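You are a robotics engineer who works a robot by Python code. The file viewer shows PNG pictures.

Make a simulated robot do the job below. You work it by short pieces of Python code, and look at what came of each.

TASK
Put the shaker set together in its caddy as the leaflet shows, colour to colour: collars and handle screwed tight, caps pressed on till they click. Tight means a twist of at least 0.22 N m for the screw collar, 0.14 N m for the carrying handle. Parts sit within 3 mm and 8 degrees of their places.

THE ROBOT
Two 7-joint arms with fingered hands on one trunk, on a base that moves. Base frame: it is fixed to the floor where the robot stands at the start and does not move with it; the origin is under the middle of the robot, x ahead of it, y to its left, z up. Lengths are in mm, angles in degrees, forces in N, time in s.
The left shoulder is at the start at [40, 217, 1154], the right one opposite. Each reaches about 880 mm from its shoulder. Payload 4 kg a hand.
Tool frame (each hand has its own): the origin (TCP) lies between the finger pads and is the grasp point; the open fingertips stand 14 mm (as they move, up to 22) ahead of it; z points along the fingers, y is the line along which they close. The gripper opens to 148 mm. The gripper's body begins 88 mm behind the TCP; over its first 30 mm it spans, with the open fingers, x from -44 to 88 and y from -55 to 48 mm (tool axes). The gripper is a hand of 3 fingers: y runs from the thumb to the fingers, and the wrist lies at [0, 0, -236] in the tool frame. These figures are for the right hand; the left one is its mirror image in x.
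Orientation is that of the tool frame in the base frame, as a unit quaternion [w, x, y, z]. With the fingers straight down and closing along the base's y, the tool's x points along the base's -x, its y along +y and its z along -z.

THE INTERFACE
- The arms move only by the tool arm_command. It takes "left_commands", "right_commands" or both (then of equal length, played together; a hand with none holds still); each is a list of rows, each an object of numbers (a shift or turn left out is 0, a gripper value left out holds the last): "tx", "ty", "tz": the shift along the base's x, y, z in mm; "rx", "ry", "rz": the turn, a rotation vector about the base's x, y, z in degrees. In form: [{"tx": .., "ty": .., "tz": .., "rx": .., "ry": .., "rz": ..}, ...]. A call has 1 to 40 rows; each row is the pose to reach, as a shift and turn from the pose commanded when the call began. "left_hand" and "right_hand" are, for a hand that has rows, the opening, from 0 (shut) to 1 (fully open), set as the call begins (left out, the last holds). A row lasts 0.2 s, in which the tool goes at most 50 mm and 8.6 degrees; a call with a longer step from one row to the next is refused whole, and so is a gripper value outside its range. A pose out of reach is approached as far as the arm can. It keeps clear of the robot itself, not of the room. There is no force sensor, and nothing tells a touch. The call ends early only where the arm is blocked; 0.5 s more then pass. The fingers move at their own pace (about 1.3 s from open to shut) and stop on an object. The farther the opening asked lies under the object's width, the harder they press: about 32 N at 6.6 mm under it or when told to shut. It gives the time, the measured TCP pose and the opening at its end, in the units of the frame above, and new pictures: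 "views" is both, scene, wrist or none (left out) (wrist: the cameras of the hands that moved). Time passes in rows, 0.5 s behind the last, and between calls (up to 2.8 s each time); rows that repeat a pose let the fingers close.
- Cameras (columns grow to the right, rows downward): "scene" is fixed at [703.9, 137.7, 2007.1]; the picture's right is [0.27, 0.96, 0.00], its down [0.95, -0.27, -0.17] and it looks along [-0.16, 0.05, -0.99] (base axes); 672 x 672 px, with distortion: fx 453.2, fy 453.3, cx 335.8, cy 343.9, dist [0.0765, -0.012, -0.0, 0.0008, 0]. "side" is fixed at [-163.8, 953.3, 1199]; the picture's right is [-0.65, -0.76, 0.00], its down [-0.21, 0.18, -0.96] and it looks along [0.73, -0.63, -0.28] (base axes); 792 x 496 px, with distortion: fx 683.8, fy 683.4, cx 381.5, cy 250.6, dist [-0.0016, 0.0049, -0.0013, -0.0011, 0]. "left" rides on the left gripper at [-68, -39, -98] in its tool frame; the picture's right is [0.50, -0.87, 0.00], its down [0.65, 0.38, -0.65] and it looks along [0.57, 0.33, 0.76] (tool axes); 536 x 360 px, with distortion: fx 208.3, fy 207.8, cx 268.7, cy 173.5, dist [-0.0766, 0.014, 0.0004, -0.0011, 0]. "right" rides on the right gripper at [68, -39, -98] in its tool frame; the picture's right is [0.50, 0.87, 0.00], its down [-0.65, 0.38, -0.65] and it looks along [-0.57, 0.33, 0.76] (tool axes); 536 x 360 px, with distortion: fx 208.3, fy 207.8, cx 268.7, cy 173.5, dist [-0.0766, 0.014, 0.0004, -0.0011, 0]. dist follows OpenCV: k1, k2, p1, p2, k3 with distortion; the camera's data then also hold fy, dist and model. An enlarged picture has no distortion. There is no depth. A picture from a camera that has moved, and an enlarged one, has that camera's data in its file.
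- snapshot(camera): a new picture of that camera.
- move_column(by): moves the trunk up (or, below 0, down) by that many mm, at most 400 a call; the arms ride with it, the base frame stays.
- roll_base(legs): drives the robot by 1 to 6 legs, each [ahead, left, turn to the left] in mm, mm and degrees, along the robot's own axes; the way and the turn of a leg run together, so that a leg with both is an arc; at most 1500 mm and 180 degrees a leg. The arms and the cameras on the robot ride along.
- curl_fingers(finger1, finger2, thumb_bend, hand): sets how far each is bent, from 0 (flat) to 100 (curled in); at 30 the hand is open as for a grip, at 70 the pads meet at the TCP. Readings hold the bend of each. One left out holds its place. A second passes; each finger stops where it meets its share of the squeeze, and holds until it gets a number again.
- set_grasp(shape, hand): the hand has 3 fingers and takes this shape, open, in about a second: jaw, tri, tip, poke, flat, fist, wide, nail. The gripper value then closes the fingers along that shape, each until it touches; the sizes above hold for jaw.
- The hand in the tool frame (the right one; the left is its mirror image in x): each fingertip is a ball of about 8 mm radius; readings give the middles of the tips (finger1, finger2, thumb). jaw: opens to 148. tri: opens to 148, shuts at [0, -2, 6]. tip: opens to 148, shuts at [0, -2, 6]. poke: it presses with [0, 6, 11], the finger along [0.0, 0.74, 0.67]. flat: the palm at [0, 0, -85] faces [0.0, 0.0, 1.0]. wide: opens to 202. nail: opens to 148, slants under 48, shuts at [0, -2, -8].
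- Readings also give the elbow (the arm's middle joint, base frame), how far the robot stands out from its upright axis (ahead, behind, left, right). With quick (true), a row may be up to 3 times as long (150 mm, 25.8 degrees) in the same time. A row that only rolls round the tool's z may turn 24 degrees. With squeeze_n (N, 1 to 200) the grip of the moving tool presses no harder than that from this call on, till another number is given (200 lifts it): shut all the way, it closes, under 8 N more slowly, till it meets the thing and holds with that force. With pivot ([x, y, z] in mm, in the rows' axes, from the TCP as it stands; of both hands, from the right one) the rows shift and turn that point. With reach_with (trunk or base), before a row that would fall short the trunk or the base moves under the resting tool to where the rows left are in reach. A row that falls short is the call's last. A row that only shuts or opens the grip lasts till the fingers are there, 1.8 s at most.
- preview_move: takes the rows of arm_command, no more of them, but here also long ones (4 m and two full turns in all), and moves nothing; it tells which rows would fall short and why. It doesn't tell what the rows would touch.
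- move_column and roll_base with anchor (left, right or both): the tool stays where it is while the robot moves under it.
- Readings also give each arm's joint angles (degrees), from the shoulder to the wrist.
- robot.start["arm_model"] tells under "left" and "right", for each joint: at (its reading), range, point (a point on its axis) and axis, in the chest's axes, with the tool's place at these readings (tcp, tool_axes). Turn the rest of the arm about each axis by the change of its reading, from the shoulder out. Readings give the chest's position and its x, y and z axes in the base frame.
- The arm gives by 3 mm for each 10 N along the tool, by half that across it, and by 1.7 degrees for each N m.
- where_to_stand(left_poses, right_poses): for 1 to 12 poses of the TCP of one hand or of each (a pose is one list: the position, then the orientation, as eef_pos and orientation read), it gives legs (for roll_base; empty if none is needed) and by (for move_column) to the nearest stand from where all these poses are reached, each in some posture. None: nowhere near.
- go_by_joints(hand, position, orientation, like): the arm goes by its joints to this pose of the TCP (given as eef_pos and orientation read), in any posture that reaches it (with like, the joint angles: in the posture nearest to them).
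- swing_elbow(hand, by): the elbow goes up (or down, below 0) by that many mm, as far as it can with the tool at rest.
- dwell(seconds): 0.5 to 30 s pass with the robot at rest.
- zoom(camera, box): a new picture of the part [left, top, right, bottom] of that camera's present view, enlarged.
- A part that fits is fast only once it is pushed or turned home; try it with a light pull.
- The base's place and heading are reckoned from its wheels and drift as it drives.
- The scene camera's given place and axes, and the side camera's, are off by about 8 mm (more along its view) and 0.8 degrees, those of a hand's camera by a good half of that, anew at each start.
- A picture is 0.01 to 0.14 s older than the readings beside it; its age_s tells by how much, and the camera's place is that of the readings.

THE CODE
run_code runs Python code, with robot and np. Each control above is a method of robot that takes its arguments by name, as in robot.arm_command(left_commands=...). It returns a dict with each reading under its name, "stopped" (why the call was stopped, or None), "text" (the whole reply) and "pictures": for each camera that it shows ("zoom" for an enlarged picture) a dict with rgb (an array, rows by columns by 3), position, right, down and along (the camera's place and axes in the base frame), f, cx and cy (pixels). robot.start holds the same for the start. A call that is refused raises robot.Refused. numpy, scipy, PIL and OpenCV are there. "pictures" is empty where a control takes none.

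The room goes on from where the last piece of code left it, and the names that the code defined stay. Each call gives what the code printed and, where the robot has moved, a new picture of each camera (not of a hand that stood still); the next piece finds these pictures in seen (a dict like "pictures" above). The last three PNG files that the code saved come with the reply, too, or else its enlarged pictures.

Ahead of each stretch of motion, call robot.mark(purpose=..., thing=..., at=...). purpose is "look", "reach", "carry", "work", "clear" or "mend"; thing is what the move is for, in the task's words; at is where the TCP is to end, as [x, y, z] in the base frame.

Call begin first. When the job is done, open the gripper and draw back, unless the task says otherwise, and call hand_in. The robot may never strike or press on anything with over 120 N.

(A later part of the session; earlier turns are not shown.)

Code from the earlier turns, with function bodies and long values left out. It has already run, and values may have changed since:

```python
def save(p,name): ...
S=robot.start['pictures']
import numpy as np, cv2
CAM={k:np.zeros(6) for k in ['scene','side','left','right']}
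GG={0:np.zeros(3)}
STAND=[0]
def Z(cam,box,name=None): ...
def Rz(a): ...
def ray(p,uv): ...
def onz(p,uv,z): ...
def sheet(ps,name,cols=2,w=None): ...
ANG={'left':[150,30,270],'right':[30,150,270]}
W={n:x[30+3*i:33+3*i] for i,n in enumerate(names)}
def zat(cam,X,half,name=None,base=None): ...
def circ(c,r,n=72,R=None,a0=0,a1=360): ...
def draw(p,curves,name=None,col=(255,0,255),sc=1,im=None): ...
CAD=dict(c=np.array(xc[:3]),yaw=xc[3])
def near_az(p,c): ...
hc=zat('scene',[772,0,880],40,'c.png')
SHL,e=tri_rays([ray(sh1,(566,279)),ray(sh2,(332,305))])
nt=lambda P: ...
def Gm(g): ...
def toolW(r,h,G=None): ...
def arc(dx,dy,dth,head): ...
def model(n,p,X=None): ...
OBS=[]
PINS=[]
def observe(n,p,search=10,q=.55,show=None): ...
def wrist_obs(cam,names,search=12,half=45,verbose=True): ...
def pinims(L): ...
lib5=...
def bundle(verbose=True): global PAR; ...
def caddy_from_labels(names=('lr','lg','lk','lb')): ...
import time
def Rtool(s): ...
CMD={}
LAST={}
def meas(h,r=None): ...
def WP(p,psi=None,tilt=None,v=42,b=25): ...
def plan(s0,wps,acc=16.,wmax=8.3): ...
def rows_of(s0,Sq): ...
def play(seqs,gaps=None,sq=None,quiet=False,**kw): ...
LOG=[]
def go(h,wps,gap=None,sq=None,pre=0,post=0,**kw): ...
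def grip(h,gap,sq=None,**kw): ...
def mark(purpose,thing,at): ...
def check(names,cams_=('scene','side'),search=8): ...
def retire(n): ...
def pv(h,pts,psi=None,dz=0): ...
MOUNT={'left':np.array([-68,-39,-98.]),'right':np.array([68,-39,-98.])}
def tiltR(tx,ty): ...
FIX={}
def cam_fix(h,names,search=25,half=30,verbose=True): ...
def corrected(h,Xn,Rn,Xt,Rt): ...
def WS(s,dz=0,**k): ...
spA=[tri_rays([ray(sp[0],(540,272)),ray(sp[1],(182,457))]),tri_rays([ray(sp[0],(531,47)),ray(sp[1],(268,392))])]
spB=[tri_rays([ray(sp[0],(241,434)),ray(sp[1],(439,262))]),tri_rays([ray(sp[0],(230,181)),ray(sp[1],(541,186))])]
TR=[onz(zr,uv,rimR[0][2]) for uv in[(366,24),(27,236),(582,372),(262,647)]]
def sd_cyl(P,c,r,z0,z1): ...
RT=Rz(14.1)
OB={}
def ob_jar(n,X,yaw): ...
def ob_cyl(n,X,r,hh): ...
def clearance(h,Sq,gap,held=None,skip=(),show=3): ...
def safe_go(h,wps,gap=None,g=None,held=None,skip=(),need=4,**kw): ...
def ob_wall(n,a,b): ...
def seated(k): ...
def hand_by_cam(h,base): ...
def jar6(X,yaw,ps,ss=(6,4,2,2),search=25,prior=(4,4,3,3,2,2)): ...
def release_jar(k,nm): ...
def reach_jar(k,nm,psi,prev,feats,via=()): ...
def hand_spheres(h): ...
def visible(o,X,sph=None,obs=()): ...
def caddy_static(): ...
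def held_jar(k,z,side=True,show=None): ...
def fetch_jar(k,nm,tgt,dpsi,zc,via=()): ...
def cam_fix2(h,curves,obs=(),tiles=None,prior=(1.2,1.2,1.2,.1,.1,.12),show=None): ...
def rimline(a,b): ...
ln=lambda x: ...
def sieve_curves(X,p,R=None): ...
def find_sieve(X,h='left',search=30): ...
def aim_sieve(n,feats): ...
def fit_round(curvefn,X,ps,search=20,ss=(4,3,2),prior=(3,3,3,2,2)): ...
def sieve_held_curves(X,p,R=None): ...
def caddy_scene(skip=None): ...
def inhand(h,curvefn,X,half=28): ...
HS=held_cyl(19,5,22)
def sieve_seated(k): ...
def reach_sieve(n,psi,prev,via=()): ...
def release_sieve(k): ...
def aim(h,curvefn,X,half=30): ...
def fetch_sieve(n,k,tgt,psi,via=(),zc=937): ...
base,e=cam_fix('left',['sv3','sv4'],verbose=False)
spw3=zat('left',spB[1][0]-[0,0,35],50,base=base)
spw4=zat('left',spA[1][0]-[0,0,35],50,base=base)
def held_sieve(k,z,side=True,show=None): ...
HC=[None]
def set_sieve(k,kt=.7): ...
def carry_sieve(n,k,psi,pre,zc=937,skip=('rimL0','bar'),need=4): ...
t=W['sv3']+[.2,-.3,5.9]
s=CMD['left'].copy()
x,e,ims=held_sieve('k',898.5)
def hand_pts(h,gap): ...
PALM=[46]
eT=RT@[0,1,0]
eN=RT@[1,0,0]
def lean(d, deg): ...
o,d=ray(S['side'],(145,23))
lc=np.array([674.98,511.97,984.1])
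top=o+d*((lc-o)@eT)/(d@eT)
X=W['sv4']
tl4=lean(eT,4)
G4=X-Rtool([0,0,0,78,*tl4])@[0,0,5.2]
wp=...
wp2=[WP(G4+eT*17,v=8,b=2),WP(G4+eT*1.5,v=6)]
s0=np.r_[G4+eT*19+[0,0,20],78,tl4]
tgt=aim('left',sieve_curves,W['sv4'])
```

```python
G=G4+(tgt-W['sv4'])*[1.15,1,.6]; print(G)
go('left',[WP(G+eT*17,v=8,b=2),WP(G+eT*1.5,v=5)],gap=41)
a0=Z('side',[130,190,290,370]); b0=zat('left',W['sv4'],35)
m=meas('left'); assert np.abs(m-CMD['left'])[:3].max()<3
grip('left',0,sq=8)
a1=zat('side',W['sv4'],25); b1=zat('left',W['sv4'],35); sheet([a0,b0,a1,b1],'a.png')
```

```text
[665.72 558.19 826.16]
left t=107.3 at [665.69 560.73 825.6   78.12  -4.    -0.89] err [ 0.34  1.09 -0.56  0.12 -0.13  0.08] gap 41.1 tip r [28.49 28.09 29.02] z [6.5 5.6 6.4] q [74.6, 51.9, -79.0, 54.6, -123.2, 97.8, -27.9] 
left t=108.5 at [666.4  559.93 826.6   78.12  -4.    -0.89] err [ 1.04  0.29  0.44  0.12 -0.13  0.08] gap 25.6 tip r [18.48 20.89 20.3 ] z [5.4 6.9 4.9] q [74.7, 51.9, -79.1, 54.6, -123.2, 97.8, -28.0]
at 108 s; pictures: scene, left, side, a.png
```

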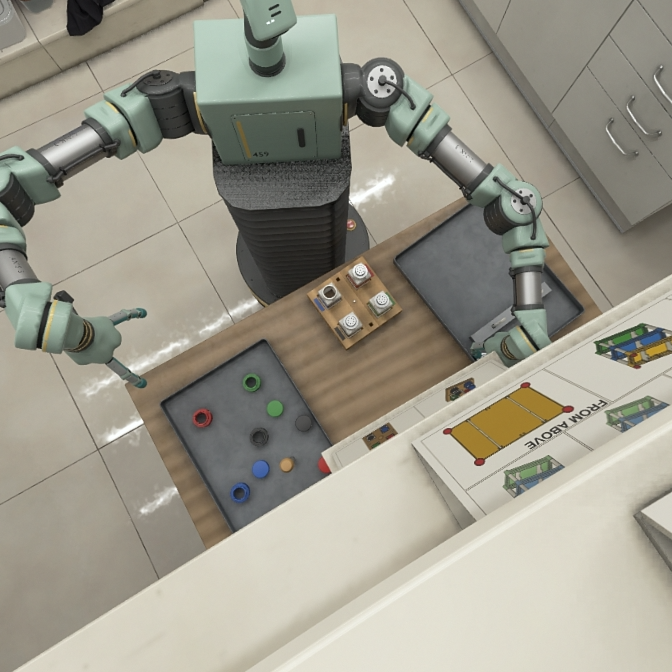

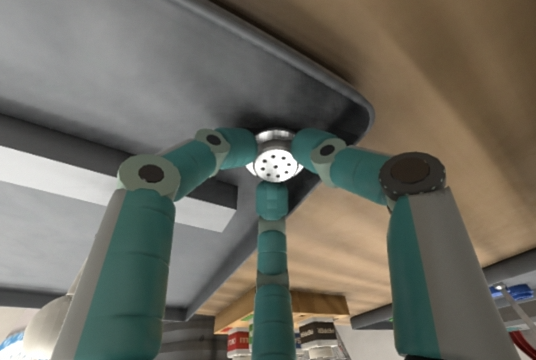

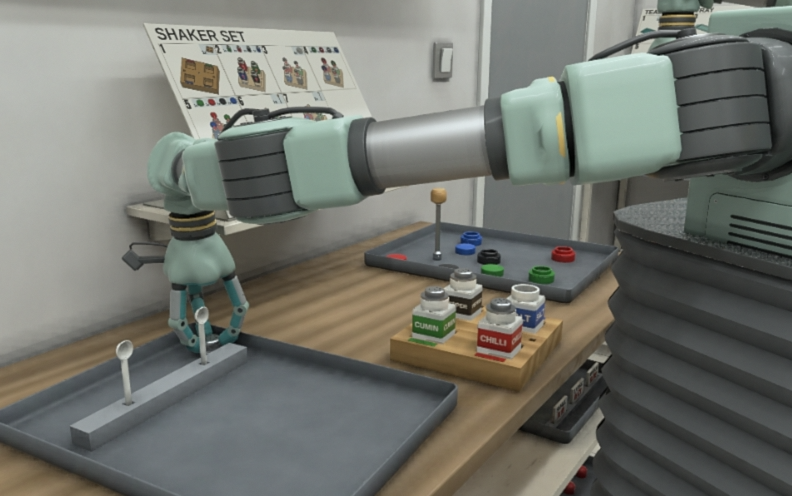

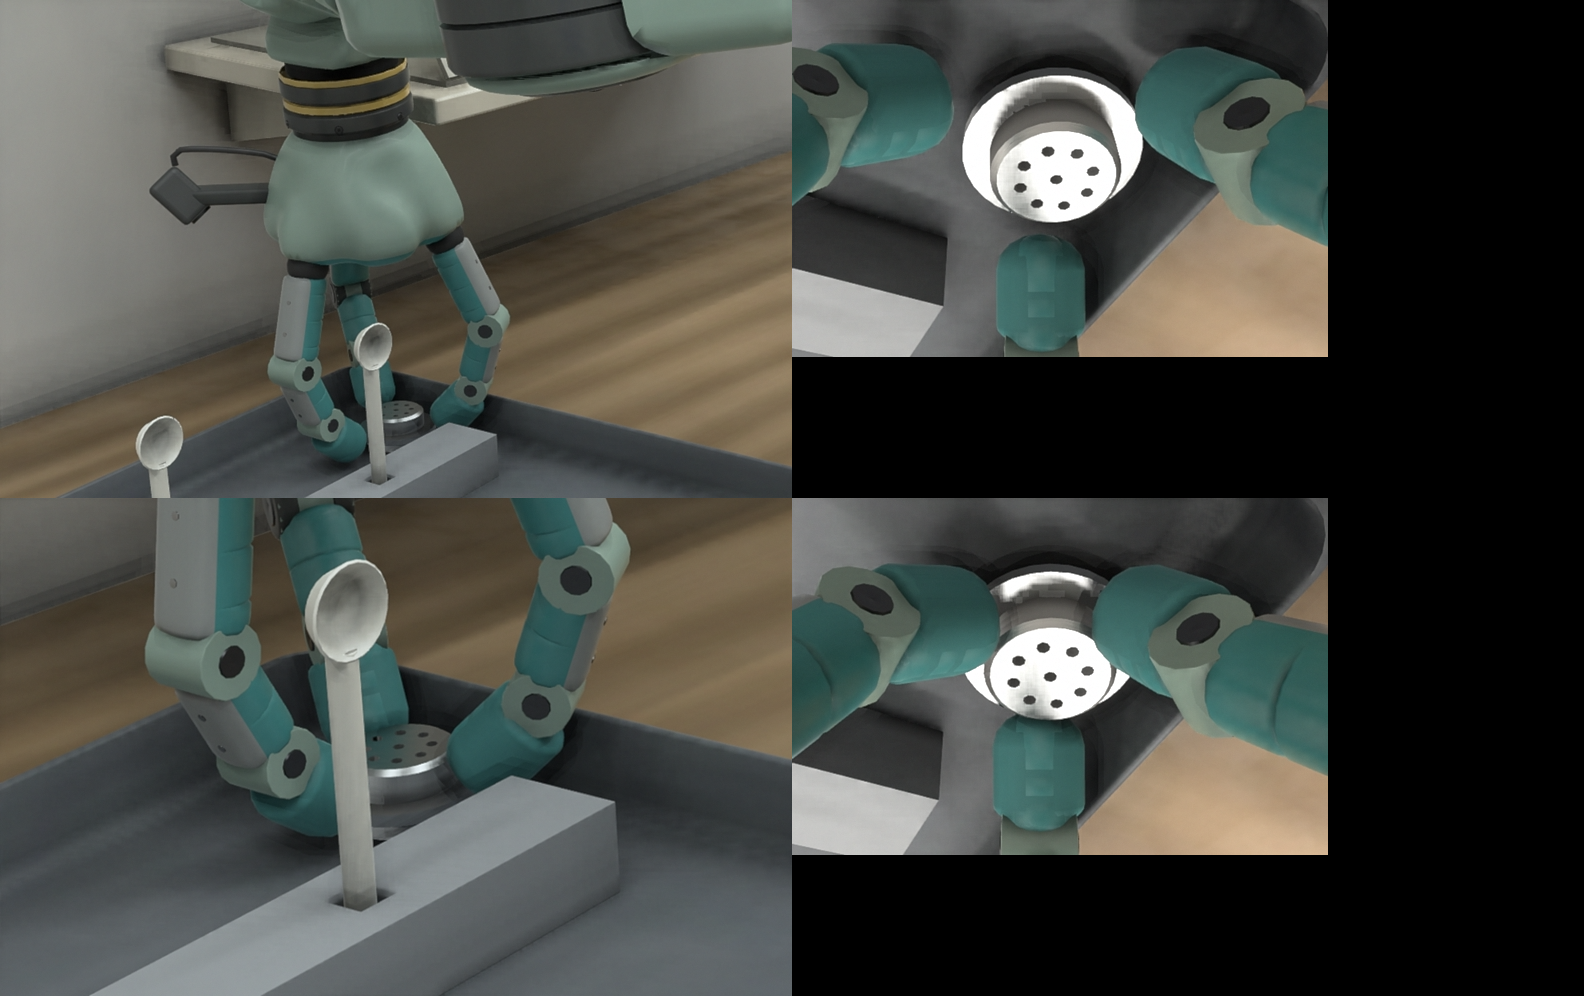

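```python
inh,ims=inhand('left',sieve_held_curves,W['sv4']); retire('sv4')
J=W['jb']; psi=81; tl_=tl4*.4; T=np.r_[J[:2],909.5]-Rtool([0,0,0,psi,*tl_])@(inh*[.8,.8,0]+[0,0,5.6])
G=CMD['left'][:3].copy()
mark('carry','sieve',T-[0,0,11])
safe_go('left',[WP(G+eT*19+[0,0,2.5],v=9,b=4),WP(G+eT*26+[0,0,35],v=22,b=10),WP(G+eT*50+[0,0,122],psi=78,tilt=tl4,b=22,v=34),WP([560,575,948],b=50),WP([T[0],T[1],940],psi=psi,tilt=tl_,b=15,v=38),WP(T+[0,0,8],v=14,b=3),WP(T,v=5)],g=24,held=HS,skip=['rimL0'],need=-1)
def set_sieve(k,kt=.7):
    x,e,ims=held_sieve(k,909.2); J=W['j'+k]; sheet(ims,'a.png'); assert e<.45 and np.hypot(*(x[:2]-J[:2]))<4 and np.abs(x[3:]).max()<9
    X=x[:3]-(HC[0][:3]-[-.3,-1,0])*.6
    s=corrected('left',X,tiltR(x[3]*kt,x[4]*kt),J+[0,0,11.6],np.eye(3)); s[3]=CMD['left'][3]; print('  to',s)
    go('left',[WS(s,7,v=4,b=1.5),WS(s,1.5,v=4,b=1),WS(s,-0.6,v=1.5)])
    x,e,ims2=held_sieve(k,J[2]+11.6); sheet(ims+ims2,'a.png')
    assert abs(x[2]-J[2]-11.6)<1.5 and np.hypot(*(x[:2]-J[:2]))<2,'not seated'
set_sieve('b')
```

```text
in hand [ 2.14 -0.82  5.5 ] [ 1.58 -1.03] 0.21
  clear [(0.0, 'shelf', 'body-130', np.float64(0.5)), (5.8, 'jb', 'held', np.float64(25.0)), (7.7, 'bar', 'f1.1', np.float64(2.0))]
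left t=114.7 at [393.62 210.4  915.9   80.9   -1.8   -0.18] err [-0.41  0.23  0.85 -0.1  -0.25  0.21] gap 25.1 tip r [18.48 20.89 19.12] z [5.4 6.9 5.2] q [78.5, 29.7, -76.5, 127.1, -138.6, 125.4, 54.4] 
  fix2 [-0.91 -2.6  -0.72  0.08 -0.07  0.25] n 309 med 0.25
  held sieve [393.2  206.75 910.07   0.29  -0.98] off [-1.24 -1.47] 0.25 hand-cmd [-1.23 -1.49 -0.68 -0.02 -0.06  0.06]
  to [394.77 211.37 902.97  81.    -1.75   0.3 ]
left t=115.9 at [393.52 211.4  904.5   80.99  -1.59   0.45] err [-1.25  0.03  2.13 -0.01  0.16  0.15] gap 25.1 tip r [18.48 20.89 19.12] z [5.4 6.9 5.2] q [77.1, 30.1, -77.4, 126.3, -139.2, 124.2, 53.9] 
  fix2 [-1.37 -3.41 -0.6   0.14 -0.07  0.2 ] n 243 med 0.25
  held sieve [395.02 207.57 898.42   0.92  -0.6 ] off [ 0.57 -0.66] 0.45 hand-cmd [-0.78 -1.9   0.01 -0.04  0.3   0.03]
at 116 s; pictures: scene, left, side, a.png
```

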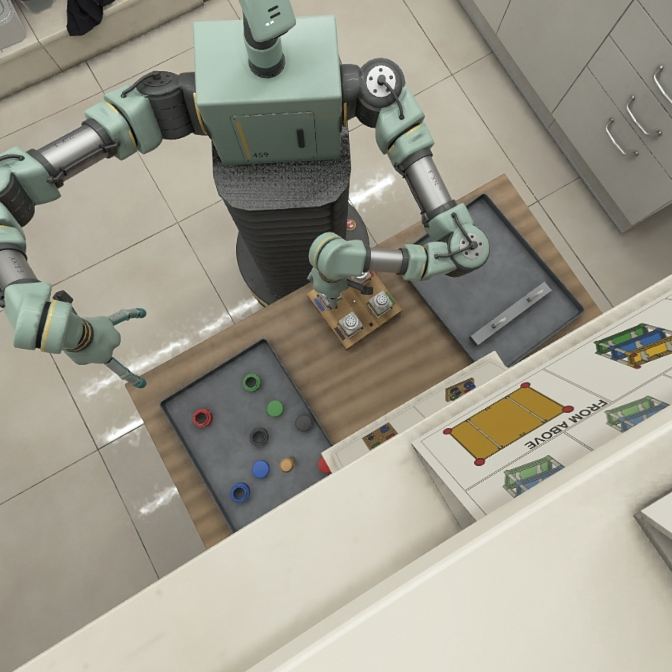

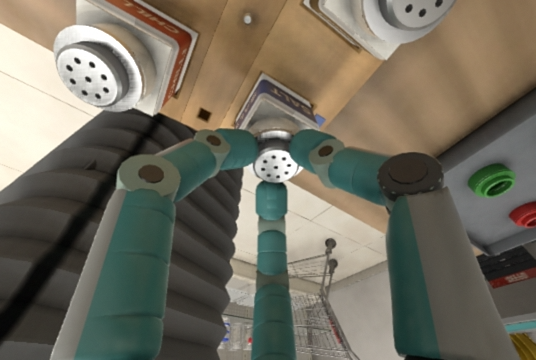

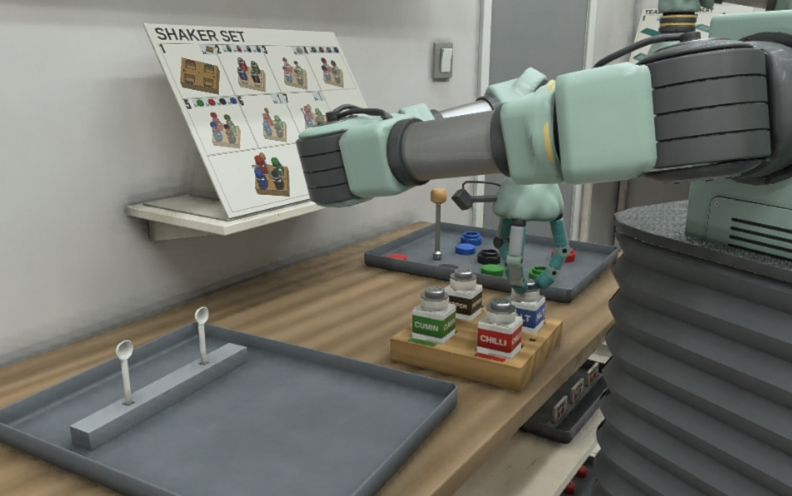

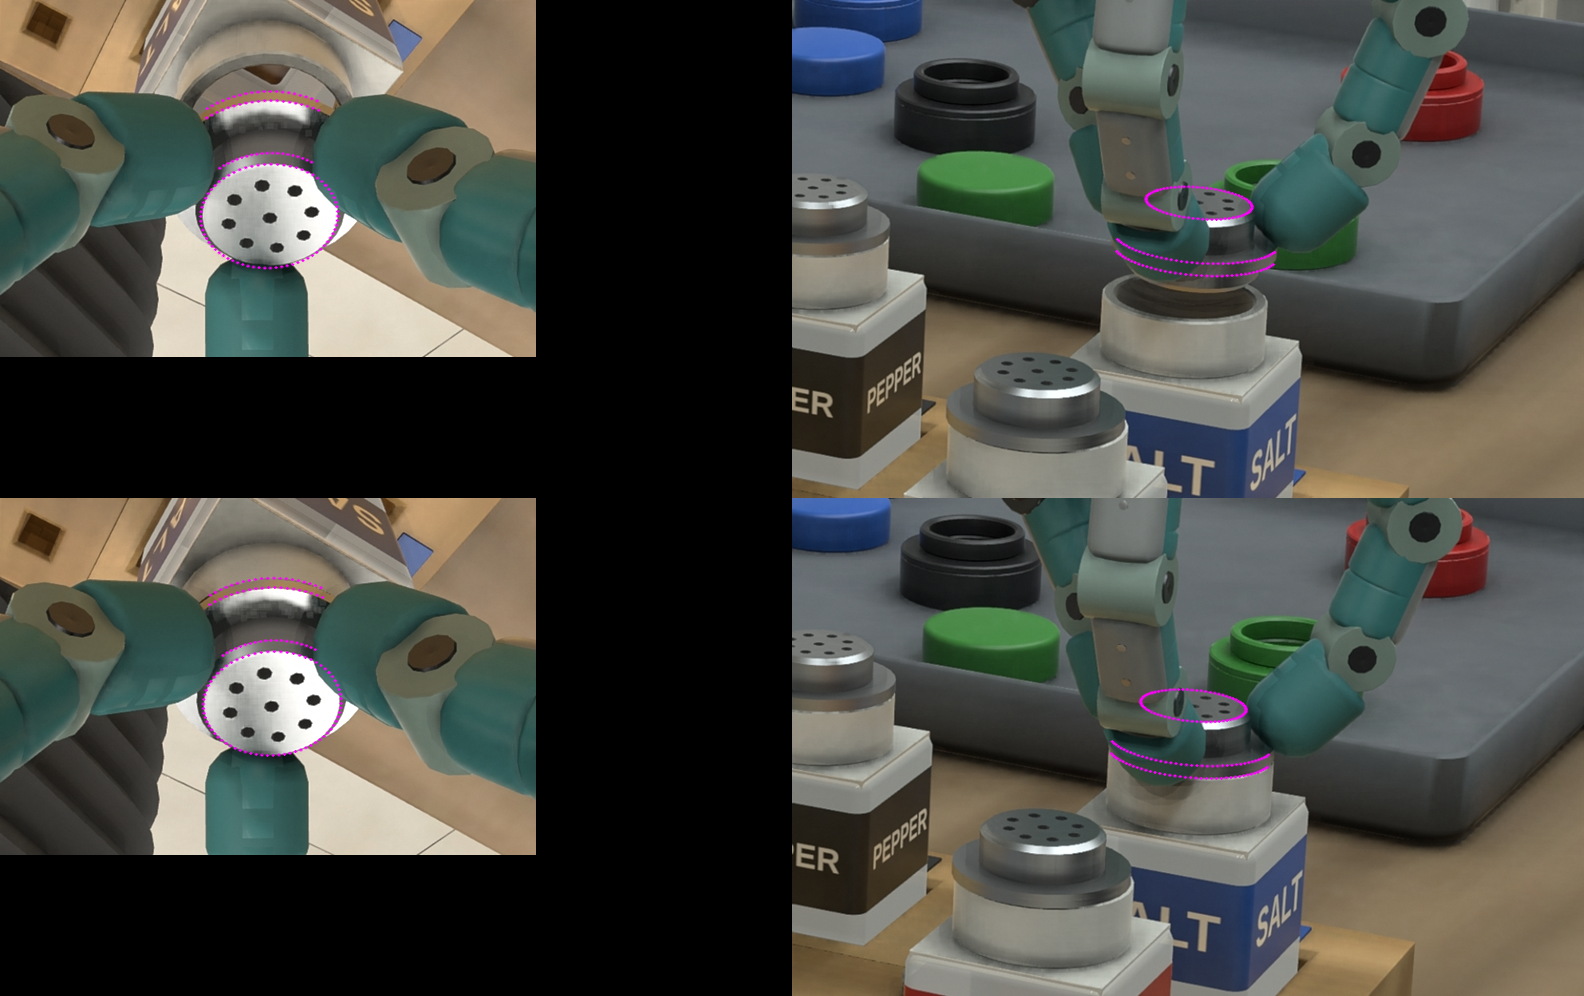

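```python
release_sieve('b')
A_,b_=Gm(GG[1]); r=LAST['r']
baseA=np.r_[(A_@np.r_[np.mean([l['robot x, y, heading'][:2] for l in LOG],0),0]+b_)[:2],-12.05+GG[1][2]]; print(baseA)
baseB=np.r_[(Rz(14.3)@[57,-8,0])[:2],38.]
def chest2w(base,x,y,z): return Rz(base[2])@[x,y,0]+[base[0],base[1],z]
def w2chest(base,P): return Rz(-base[2])@(np.array(P[:3])-[base[0],base[1],0])
CMD['right']=np.mean([meas('right',l) for l in LOG[-10:]],0); print(CMD['right'])
cB=w2chest(baseB,W['cg']); print(cB)
PR=chest2w(baseA,cB[0],cB[1],985); PL=chest2w(baseA,350,340,1000); print(PR,PL)
sL=plan(CMD['left'],[WP([*CMD['left'][:2],950],v=30,b=25),WP(PL,psi=60,tilt=(0,0))]); sR=plan(CMD['right'],[WP(PR,psi=-12+85,tilt=(0,0))])
print(len(sL),len(sR))
clearance('left',np.vstack([CMD['left'],sL]),48,skip=['jb','topb']); clearance('right',np.vstack([CMD['right'],sR]),148)
# the hands' sweep during the drive
leg=arc(*(baseB-baseA),baseA[2]); print(leg)
def sweep(base,leg,n=20):
    o=[np.array(base,float)]
    for i in range(n): b=o[-1]; d=Rz(b[2]+leg[2]/n/2)@[leg[0]/n,leg[1]/n,0]; o.append(b+[d[0],d[1],leg[2]/n])
    return np.array(o)
SW=sweep(baseA,leg); print(SW[-1],'max n of base',max(nt(b)[0] for b in SW))
for h,s,g in (('left',sL[-1],48),('right',sR[-1],66)):
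    c_=w2chest(baseA,s); clearance(h,[np.r_[chest2w(b,*c_),s[3]+b[2]-baseA[2],0,0] for b in SW],g)
n=max(len(sL),len(sR)); pad=lambda s:np.vstack([s]+[s[-1:]]*(n-len(s)))
print(robot.preview_move(left_commands=rows_of(CMD['left'],pad(sL)),right_commands=rows_of(CMD['right'],pad(sR)))['text'])
```

```text
left t=117.0 at [394.62 211.3  902.4   80.9   -1.52   0.36] err [-0.15 -0.07  0.03 -0.1   0.24  0.06] gap 48.4 tip r [32.52 32.28 32.4 ] z [6.2 6.5 6.5] q [77.0, 30.1, -77.6, 126.4, -139.5, 124.1, 54.0] 
[  2.24 196.82 -11.98]
[ 449.68 -248.03 1090.75  -12.1     0.      0.  ]
[ 357.28 -352.43  825.4 ]
[ 278.58 -222.09  985.  ] [ 415.19  456.77 1000.  ]
10 12
  clear [(17.7, 'topr', 'f0.1', np.float64(0.0)), (24.5, 'jr', 'f0.1', np.float64(0.0)), (33.4, 'topk', 'f2.1', np.float64(0.0))]
  clear [(333.3, 'caddy', 'f1.0', np.float64(10.0)), (336.5, 'handle', 'f1.0', np.float64(0.0)), (344.0, 'jb', 'f1.0', np.float64(9.5))]
[11.022330015448928, -204.4023739749999, 49.9800880659752]
[57.21  6.31 38.  ] max n of base 57.00049274594343
  clear [(123.1, 'topg', 'f2.0', np.float64(0.0)), (131.9, 'jg', 'f2.0', np.float64(0.0)), (148.7, 'topr', 'f1.0', np.float64(0.0))]
  clear [(162.4, 'handle', 'f2.1', np.float64(20.0)), (188.9, 'shelf', 'f2.2', np.float64(20.0)), (206.6, 'leaflet', 'f2.2', np.float64(20.0))]
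every row is in reach
left fingertips at the last pose, as now bent (base frame): [[418.0, 487.0, 994.0], [390.0, 438.0, 994.0], [446.0, 439.0, 994.0]]
right fingertips at the last pose, as now bent (base frame): [[221.0, -280.0, 980.0], [262.0, -144.0, 980.0], [359.0, -248.0, 980.0]]
at 117 s; pictures: scene, left, side
```

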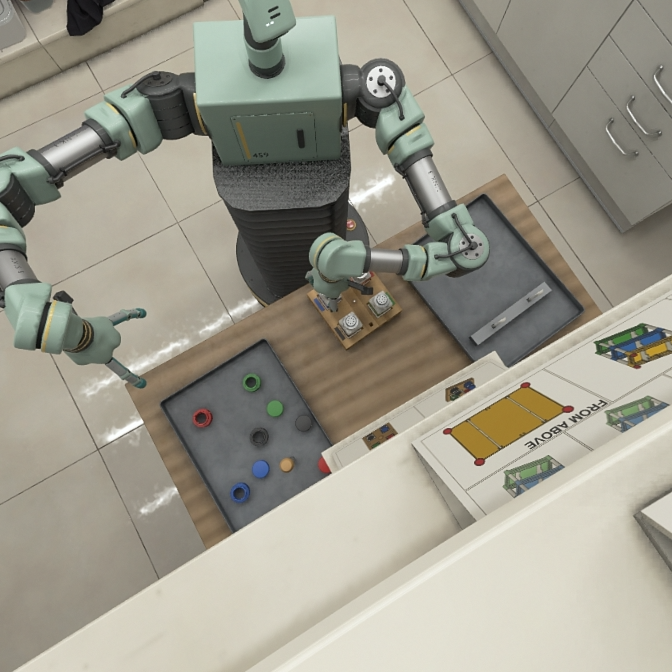

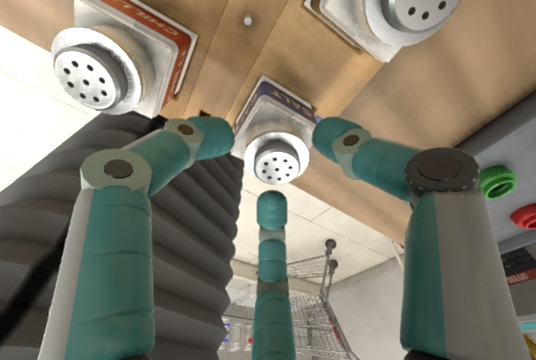

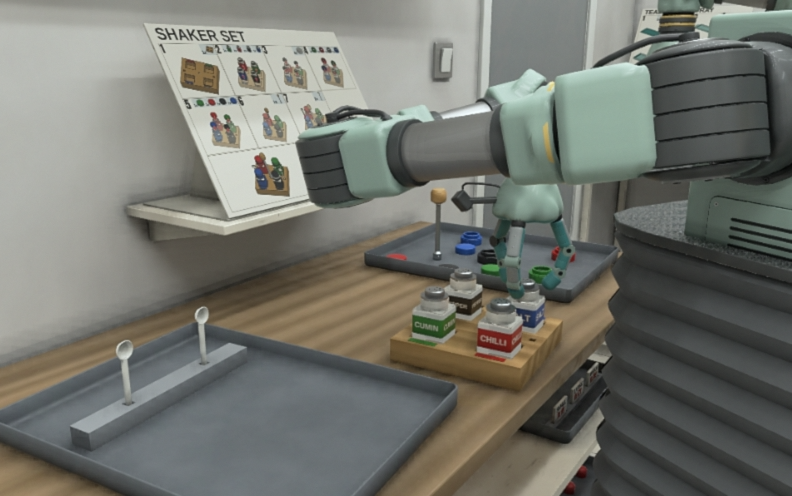

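```python
mark('clear','sieve',PL)
play({'left':sL,'right':sR})
for k in 'grkb':
    x,ims=seated(k); W['j'+k]=x[:3]; sieve_seated(k)
check(['lr','lk','lb'],['scene'])
Z('side',[380,260,580,400],'a.png')
n0=len(OBS); wrist_obs('right',['lb','lk','cr','cg','ck','cb','pg','pb','pk'],14,30)
def drive(base0,base1,stand):
    leg=arc(*(np.array(base1)-base0),base0[2]); r=robot.roll_base(legs=[leg]); print(r['text'])
    GG[stand]=GG[STAND[0]].copy(); STAND[0]=stand; r['stand']=stand; LAST['r']=r; LOG.append(r)
    for h in CMD: CMD[h][3]+=leg[2]; CMD[h]=meas(h)
    return r
mark('reach','green screw collar',[W['cg'][0],W['cg'][1],985])
rB=drive(baseA,baseB,2)
```

```text
left t=120.6 at [ 415.42  456.03 1002.3    60.07   -0.06    0.1 ] err [ 0.23 -0.74  2.3   0.07 -0.06  0.1 ] gap 48.5 tip r [32.52 32.28 32.4 ] z [6.2 6.5 6.5] q [95.5, 71.9, -78.5, 129.8, -123.0, 126.9, -3.8] 
right t=120.6 at [ 277.85 -222.74  985.     73.14   -0.18   -0.14] err [-0.73 -0.65  0.    0.14 -0.18 -0.14] gap 147.8 tip r [82.27 82.84 82.1 ] z [6.2 5.9 6.4] q [113.7, 74.0, -103.8, 127.9, -117.4, 114.0, 20.6] 
jar g [452.14 330.46 887.16  18.7   -0.77  -0.18] off [-1.03  0.35  0.36] 0.45
  sieve on g off [ 0.69 -0.26 -0.02] tilt [0.39 0.53] 0.25
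jar r [362.75 299.33 887.53  17.8   -0.72   0.4 ] off [0.14 1.09 0.73] 0.39
  sieve on r off [ 0.89 -0.35 -0.33] tilt [0.32 0.34] 0.25
jar k [484.06 239.16 887.26  19.37   0.08  -0.25] off [-0.98 -0.4   0.46] 0.29
  sieve on k off [ 0.7  -0.38 -0.12] tilt [0.38 0.43] 0.24
jar b [394.54 208.54 886.78  19.94   0.82   0.06] off [ 0.06  0.86 -0.02] 0.38
  sieve on b off [ 0.96 -0.17  0.38] tilt [0.29 0.39] 0.25
lr scene (0.73, array([0.57, 0.18])) | 
lk scene (1.0, array([-0.25, -0.18])) | 
lb scene (1.0, array([ 0.15, -0.38])) | 
lb right (0.62, array([3.05, 1.83])) | lk right None | cg right None | pg right None | 
t: 123.7
left_eef_pos: [128.7, 486.6, 1000.8]
left_orientation: [0.0, 0.82, -0.573, 0.0]
left_finger_gap: 48.5
left_shape: jaw
left_bend: [57.0, 57.0, 57.0]
left_fingertips: [[-28.7, 15.3, 6.2], [27.8, 16.4, 6.5], [-0.3, -32.4, 6.5]]
left_joint angles: [95.5, 71.8, -78.5, 129.8, -123.0, 126.9, -3.7]
left_elbow: [-138.8, 555.1, 1175.4]
right_eef_pos: [562.1, -53.7, 984.6]
right_orientation: [0.0, 0.88, -0.475, 0.002]
right_finger_gap: 147.8
right_shape: jaw
right_bend: [30.0, 30.0, 30.0]
right_fingertips: [[71.1, 41.4, 6.2], [-71.7, 41.5, 5.9], [0.7, -82.1, 6.4]]
right_joint angles: [113.7, 74.0, -103.8, 127.7, -117.3, 114.1, 20.4]
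right_elbow: [534.4, -332.5, 1200.8]
trunk travel left (down, up): [-328.0, 178.0]
robot x, y, heading: [63.5, 9.9, 38.1]
stands out: [445.0, 276.0, 623.0, 630.0]
chest position: [67.4, 10.0, 1156.7]
chest axes: [[0.7861, 0.618, -0.0032], [-0.618, 0.7861, 0.0004], [0.0028, 0.0017, 1.0]]
at 124 s; pictures: scene, right, left, side, a.png
```

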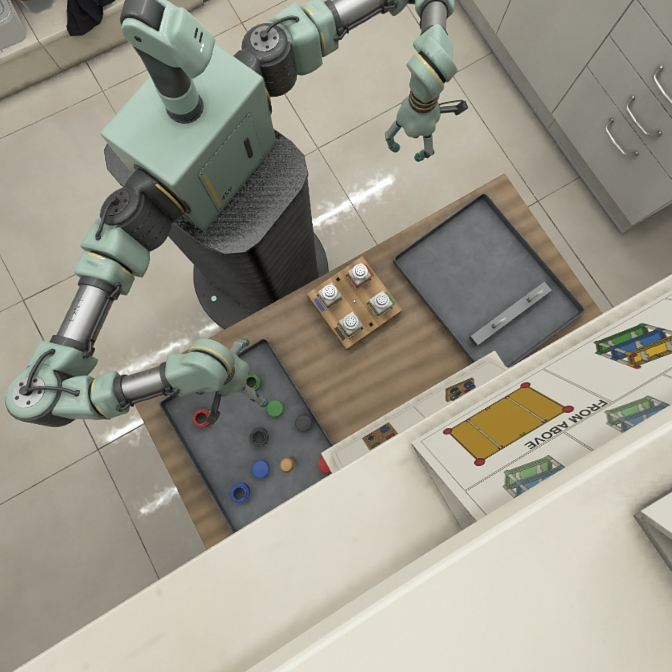

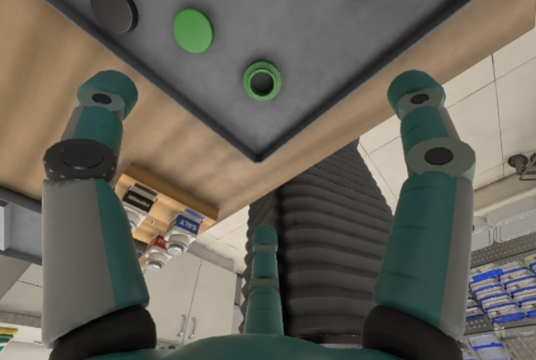

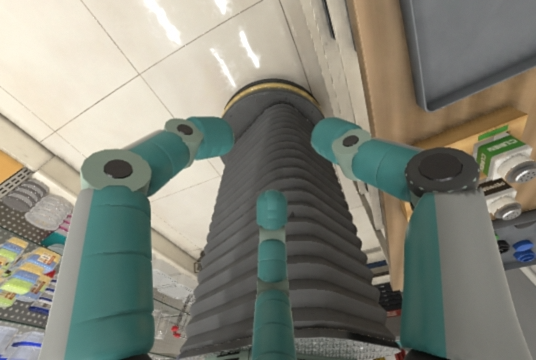

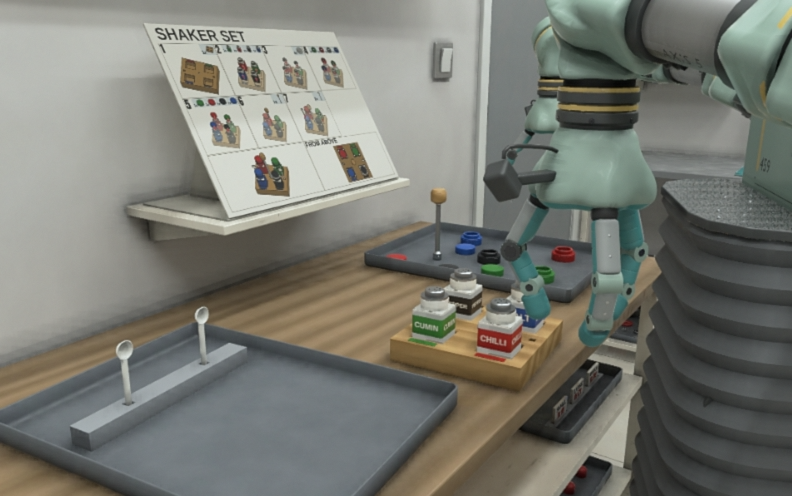

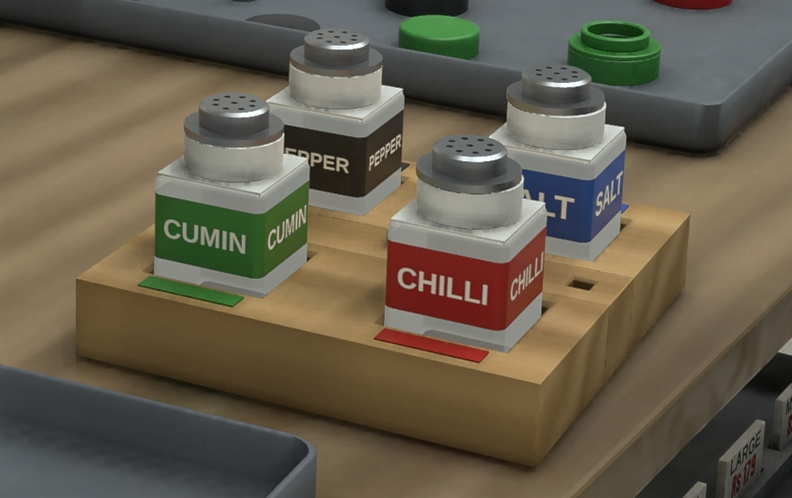

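```python
for k in 'grkb':
    retire('j'+k); X=W['j'+k]+[.7,-.3,0]; X[2]=898.5; W['sv'+k]=X
    for cam in('scene','side'):
        if cam=='side' and k=='b': continue
        L=observe('sv'+k,zat(cam,X,25),6); print(k,cam,None if L is None else (L[1].round(2),L[2]))
o1=wrist_obs('right',['cg','pg','pk','svb','svr','svk'],40,40)
o2=wrist_obs('left',['lg','svg','svk','svr'],40,40)
pr_=zat('scene',toolW(rB,'right')[1]+[0,0,25],80)
sheet([draw(p,model(n,p)) for n,p,uv in OBS if p['stand']==2 and p['cam'] in('left','right')],'b.png',cols=3)
save(pinims([(pr_,rB,'right')])[0],'a.png')
```

```text
g scene (np.float64(0.99), array([ 0.14, -0.11]))
g side (np.float64(0.74), array([ 0.3 , -0.27]))
r scene (np.float64(0.99), array([0.06, 0.33]))
r side (np.float64(0.7), array([ 0.23, -0.74]))
k scene (np.float64(0.99), array([-0.11, -0.03]))
k side (np.float64(0.78), array([ 0.32, -0.4 ]))
b scene (np.float64(1.0), array([0.52, 0.41]))
cg right (0.69, array([-10.49,   2.57])) | pg right (0.72, array([-11.13,   4.63])) | svb right (0.97, array([-1.57,  5.27])) | svr right (0.9, array([1.04, 5.49])) | svk right None | 
lg left None | svk left (0.8, array([  2.4 , -11.96])) | svr left None |
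at 124 s; pictures: b.png, a.png
```

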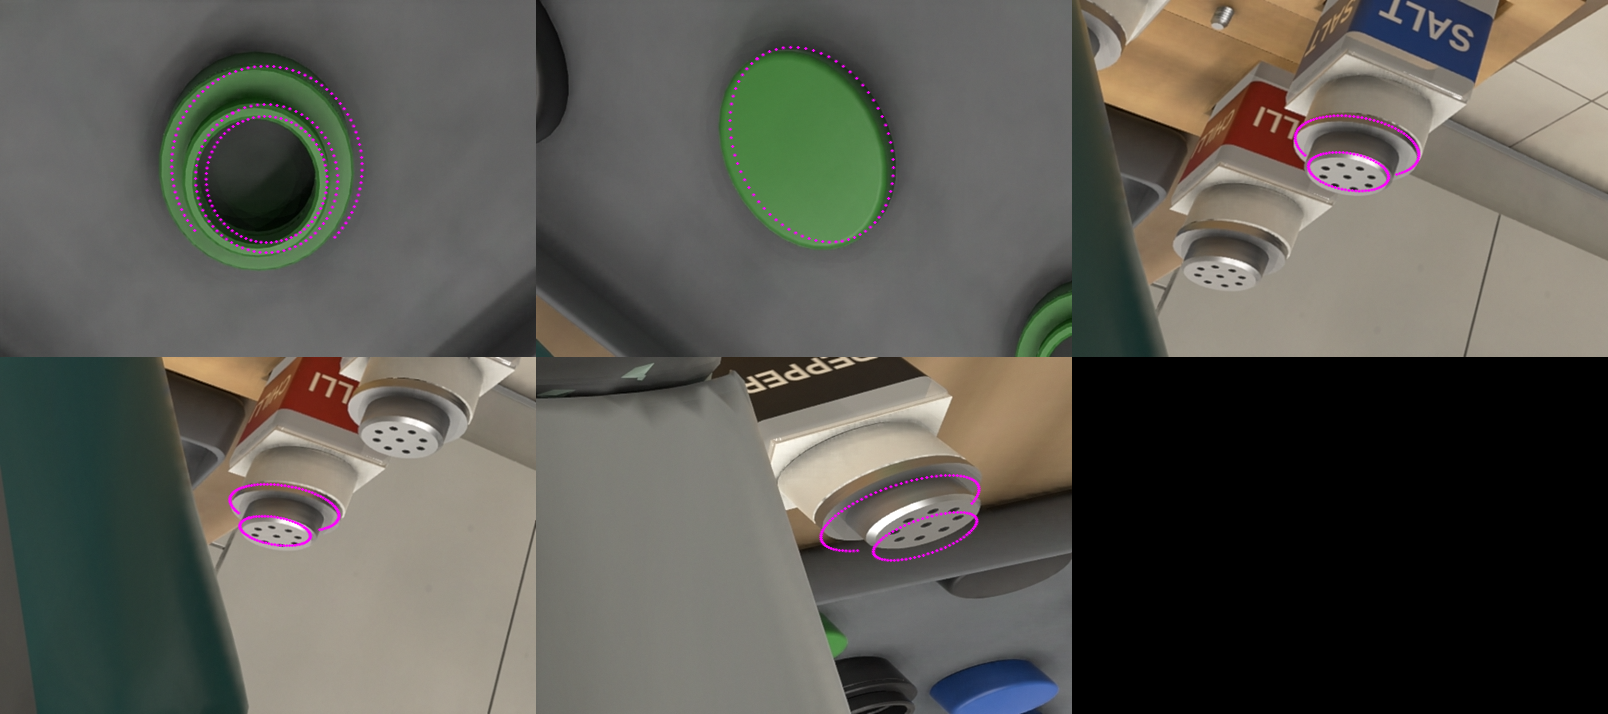

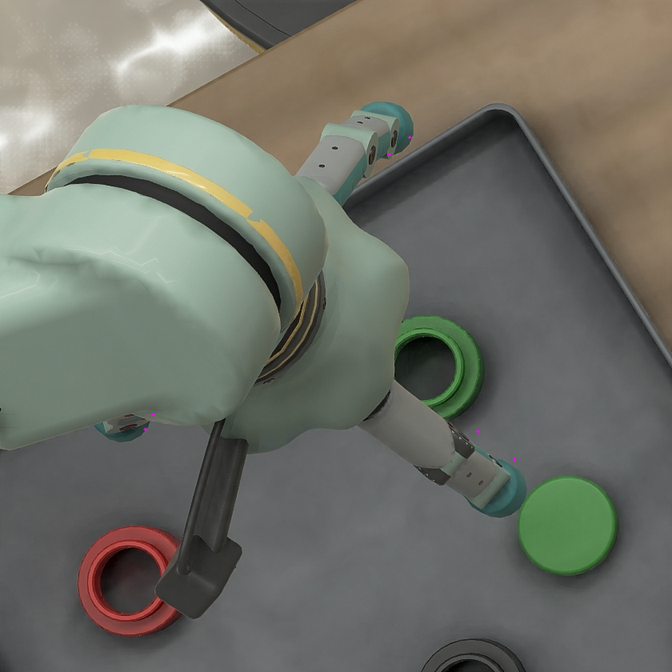

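```python
for f,j,uv in [(1,1,(372,154)),(1,0,(394,135)),(0,0,(128,428)),(2,0,(497,463))]: PINS.append((pr_,rB,'right',f,j,np.array(uv,float)))
exec(lib5.replace("(E/[.4,.4,.4,.1,.1,.1])","(E/[.8,.8,.8,.1,.1,.1])").replace("EXTRA=[]","").replace("['jg','jb','jr','jk'],","['jg_0','jb_0','jr_0','jk_0'],['svg','svr','svk','svb'],").replace("['sv1','sv2','sv3']","['sv1_0','sv2_0','sv3_0','sv4_0']"))
FIX.clear(); CAM0={k:v.copy() for k,v in CAM.items()}
t0=time.time(); ch=bundle(); print(time.time()-t0)
for n in ch:
    if '_' not in n: print(n,W[n],ch[n])
print(caddy_from_labels(),CAD)
for k in 'grkb': W['j'+k]=W['sv'+k]-[0,0,11.6]; ob_jar('j'+k,W['j'+k],CAD['yaw'])
for h in CMD: CMD[h]=meas(h); print(CMD[h])
```

```text
scene [-6.47  5.27 -8.75 -0.24  0.31  0.19] +- [1.32 1.28 0.86 0.07 0.06 0.03]
side [ 2.   -0.45 -1.14  0.27 -0.34 -0.06] +- [0.63 0.83 0.77 0.03 0.03 0.03]
left [-1.92 -2.74 11.63  0.16 -0.11  0.11] +- [0.22 0.51 0.58 0.07 0.06 0.05]
right [ 4.22 -0.31  2.72 -0.28  0.22  0.09] +- [0.32 0.55 0.62 0.08 0.08 0.07]
G {0: array([0., 0., 0.]), 1: array([-2.75,  1.8 ,  0.08]), 2: array([-3.78,  0.45, -0.37])} PAR [ 78.62   8.13 -15.52  66.7    8.96 -47.59]
rms 0.3343618577116473 bad []
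pose noise [1.9  3.03 1.1  0.1  0.07 0.1 ]
36.187514781951904
cb [ 816.11 -146.22  825.61] [-0.08  0.    0.18]
cg [555.66 -51.55 825.6 ] [-0.06 -0.12  0.2 ]
ck [696.35 -67.76 825.59] [-0.06 -0.01  0.2 ]
cr [ 609.61 -195.89  825.61] [ 0.01 -0.06  0.21]
lb [405.76 175.35 833.34] [-0.15  0.03  0.1 ]
lg [442.01 362.2  833.45] [-0.17 -0.01  0.13]
lk [496.4  207.33 833.41] [-0.12  0.02  0.1 ]
lr [351.25 330.26 833.61] [-0.11  0.06  0.16]
pb [775.41 -83.3  816.65] [-0.07 -0.08  0.03]
pg [638.43  -9.81 816.64] [-0.03 -0.1   0.02]
pk [694.97  51.72 816.76] [-0.03  0.05  0.07]
svb [395.32 208.33 898.62] [0.07 0.09 0.12]
svg [452.67 330.19 898.63] [-0.18  0.04  0.13]
svk [484.62 238.81 898.62] [-0.14 -0.05  0.12]
svr [363.44 298.97 898.66] [-0.01 -0.05  0.16]
[[-0.11  0.05]
 [ 0.08  0.13]
 [ 0.05 -0.03]
 [-0.02 -0.15]] {'c': array([423.86, 268.79, 832.65]), 'yaw': np.float64(19.37823134854971)}
[ 128.02  486.22 1000.8   109.74    0.     -0.  ]
[557.96 -56.83 984.6  122.92  -0.11  -0.2 ]
at 124 s; pictures: none, as the robot has not moved
```

```python
eR=(TR[2]-TR[0])/np.linalg.norm(TR[2]-TR[0]); tr0=np.r_[TR[0][:2],825.5]; tr1=np.r_[TR[1][:2],825.5]
for i,(a_,b_) in enumerate([(tr0,tr0+eR*419),(tr0+eR*419,tr1+eR*419),(tr1+eR*419,tr1),(tr1,tr0)]): ob_wall('rimR%d'%i,a_,b_)
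W['pr']=np.r_[onz(hc,(560,361),816.6)]
for k in 'grkb': ob_cyl('c'+k,W['c'+k],23,21.3); ob_cyl('p'+k,W['p'+k],21,12.3)
def collar_curves(X,p,R=None,g=None):
    g=g or CG; az=near_az(p,X); w=p['cam'] in('left','right')
    o=[circ([0,0,0],g[0]),circ([0,0,0],g[1])]
    if p['cam']!='side': o+=[circ([0,0,-g[3]],g[2],a0=az-125,a1=az+125)]
    else: o+=[circ([0,0,-g[3]],g[2],40,a0=az-80,a1=az+80)]
    if p['cam']!='scene': o+=[circ([0,0,-g[4]],g[2],30,a0=az-(35 if w else 80),a1=az+(35 if w else 80))]
    return [np.array(X)+(q if R is None else q@R.T) for q in o]
CG=[16.8,14.3,23,7.2,21.3]
X=W['cg']; baseB=np.r_[(Gm(GG[2])[0]@[63.5,9.9,0]+Gm(GG[2])[1])[:2],38.1+GG[2][2]]
sR=plan(CMD['right'],[WP([X[0],X[1],862],psi=200,tilt=(0,0),v=30,b=4),WP([X[0],X[1],850],v=8)])
sL=plan(CMD['left'],[WP(chest2w(baseB,245,410,1010),v=20)])
clearance('right',np.vstack([CMD['right'],sR]),66); print(len(sR),len(sL))
for k in 'grkb':
    J=W['j'+k]; print(k,[ (psi,pv('right',[[*X[:2],930,200],[*J[:2],930,260],[*J[:2],915,300],[*J[:2],915,psi]])[:60]) for psi in (350,375)])
mark('reach','green screw collar',X-[0,0,4.6])
play({'right':sR,'left':sL},{'right':66})
p=zat('right',X-[0,0,8],32); ps=[p,zat('side',X-[0,0,8],25),zat('scene',X,25)]
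x,e,ims=fit_round(collar_curves,X,[p],search=30,prior=(3,3,1.5,.2,.2)); print(x-np.r_[X,0,0],e); save(cv2.resize(p['rgb'],None,fx=2,fy=2,interpolation=cv2.INTER_CUBIC),'b.png'); draw(p,collar_curves(x[:3],p),'a.png',sc=2)
```

```text
clear [(16.2, 'cg', 'f2.0', np.float64(12.0)), (37.2, 'rimR3', 'f1.1', np.float64(12.0)), (42.0, 'pg', 'f0.0', np.float64(12.0))]
12 7
g [(350, 'every row is in reach'), (375, 'right hand would fall short: row 4 (row 4: joint 7 at its en')]
r [(350, 'every row is in reach'), (375, 'right hand would fall short: row 4 (row 4: joint 7 at its en')]
k [(350, 'every row is in reach'), (375, 'right hand would fall short: row 4 (row 4: joint 7 at its en')]
b [(350, 'every row is in reach'), (375, 'every row is in reach')]
right t=126.6 at [552.01 -50.09 851.7  200.03  -0.15   0.21] err [-3.66  1.46  1.7   0.03 -0.15  0.21] gap 65.7 tip r [40.02 40.45 41.51] z [5.7 5.6 6.5] q [101.9, 71.5, -118.3, 127.9, -123.5, 88.6, -41.9] 
left t=126.6 at [   1.21  485.23 1009.6   109.74    0.     -0.  ] err [-1.41  1.09 -0.4   0.    0.   -0.  ] gap 48.5 tip r [32.52 32.28 32.4 ] z [6.2 6.5 6.5] q [98.4, 94.3, -74.5, 138.0, -122.5, 134.7, -22.1] 
[ 2.37 -1.18 -0.95  0.42  0.07] 0.2623158303450005
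at 127 s; pictures: scene, right, left, side, b.png, a.png
```

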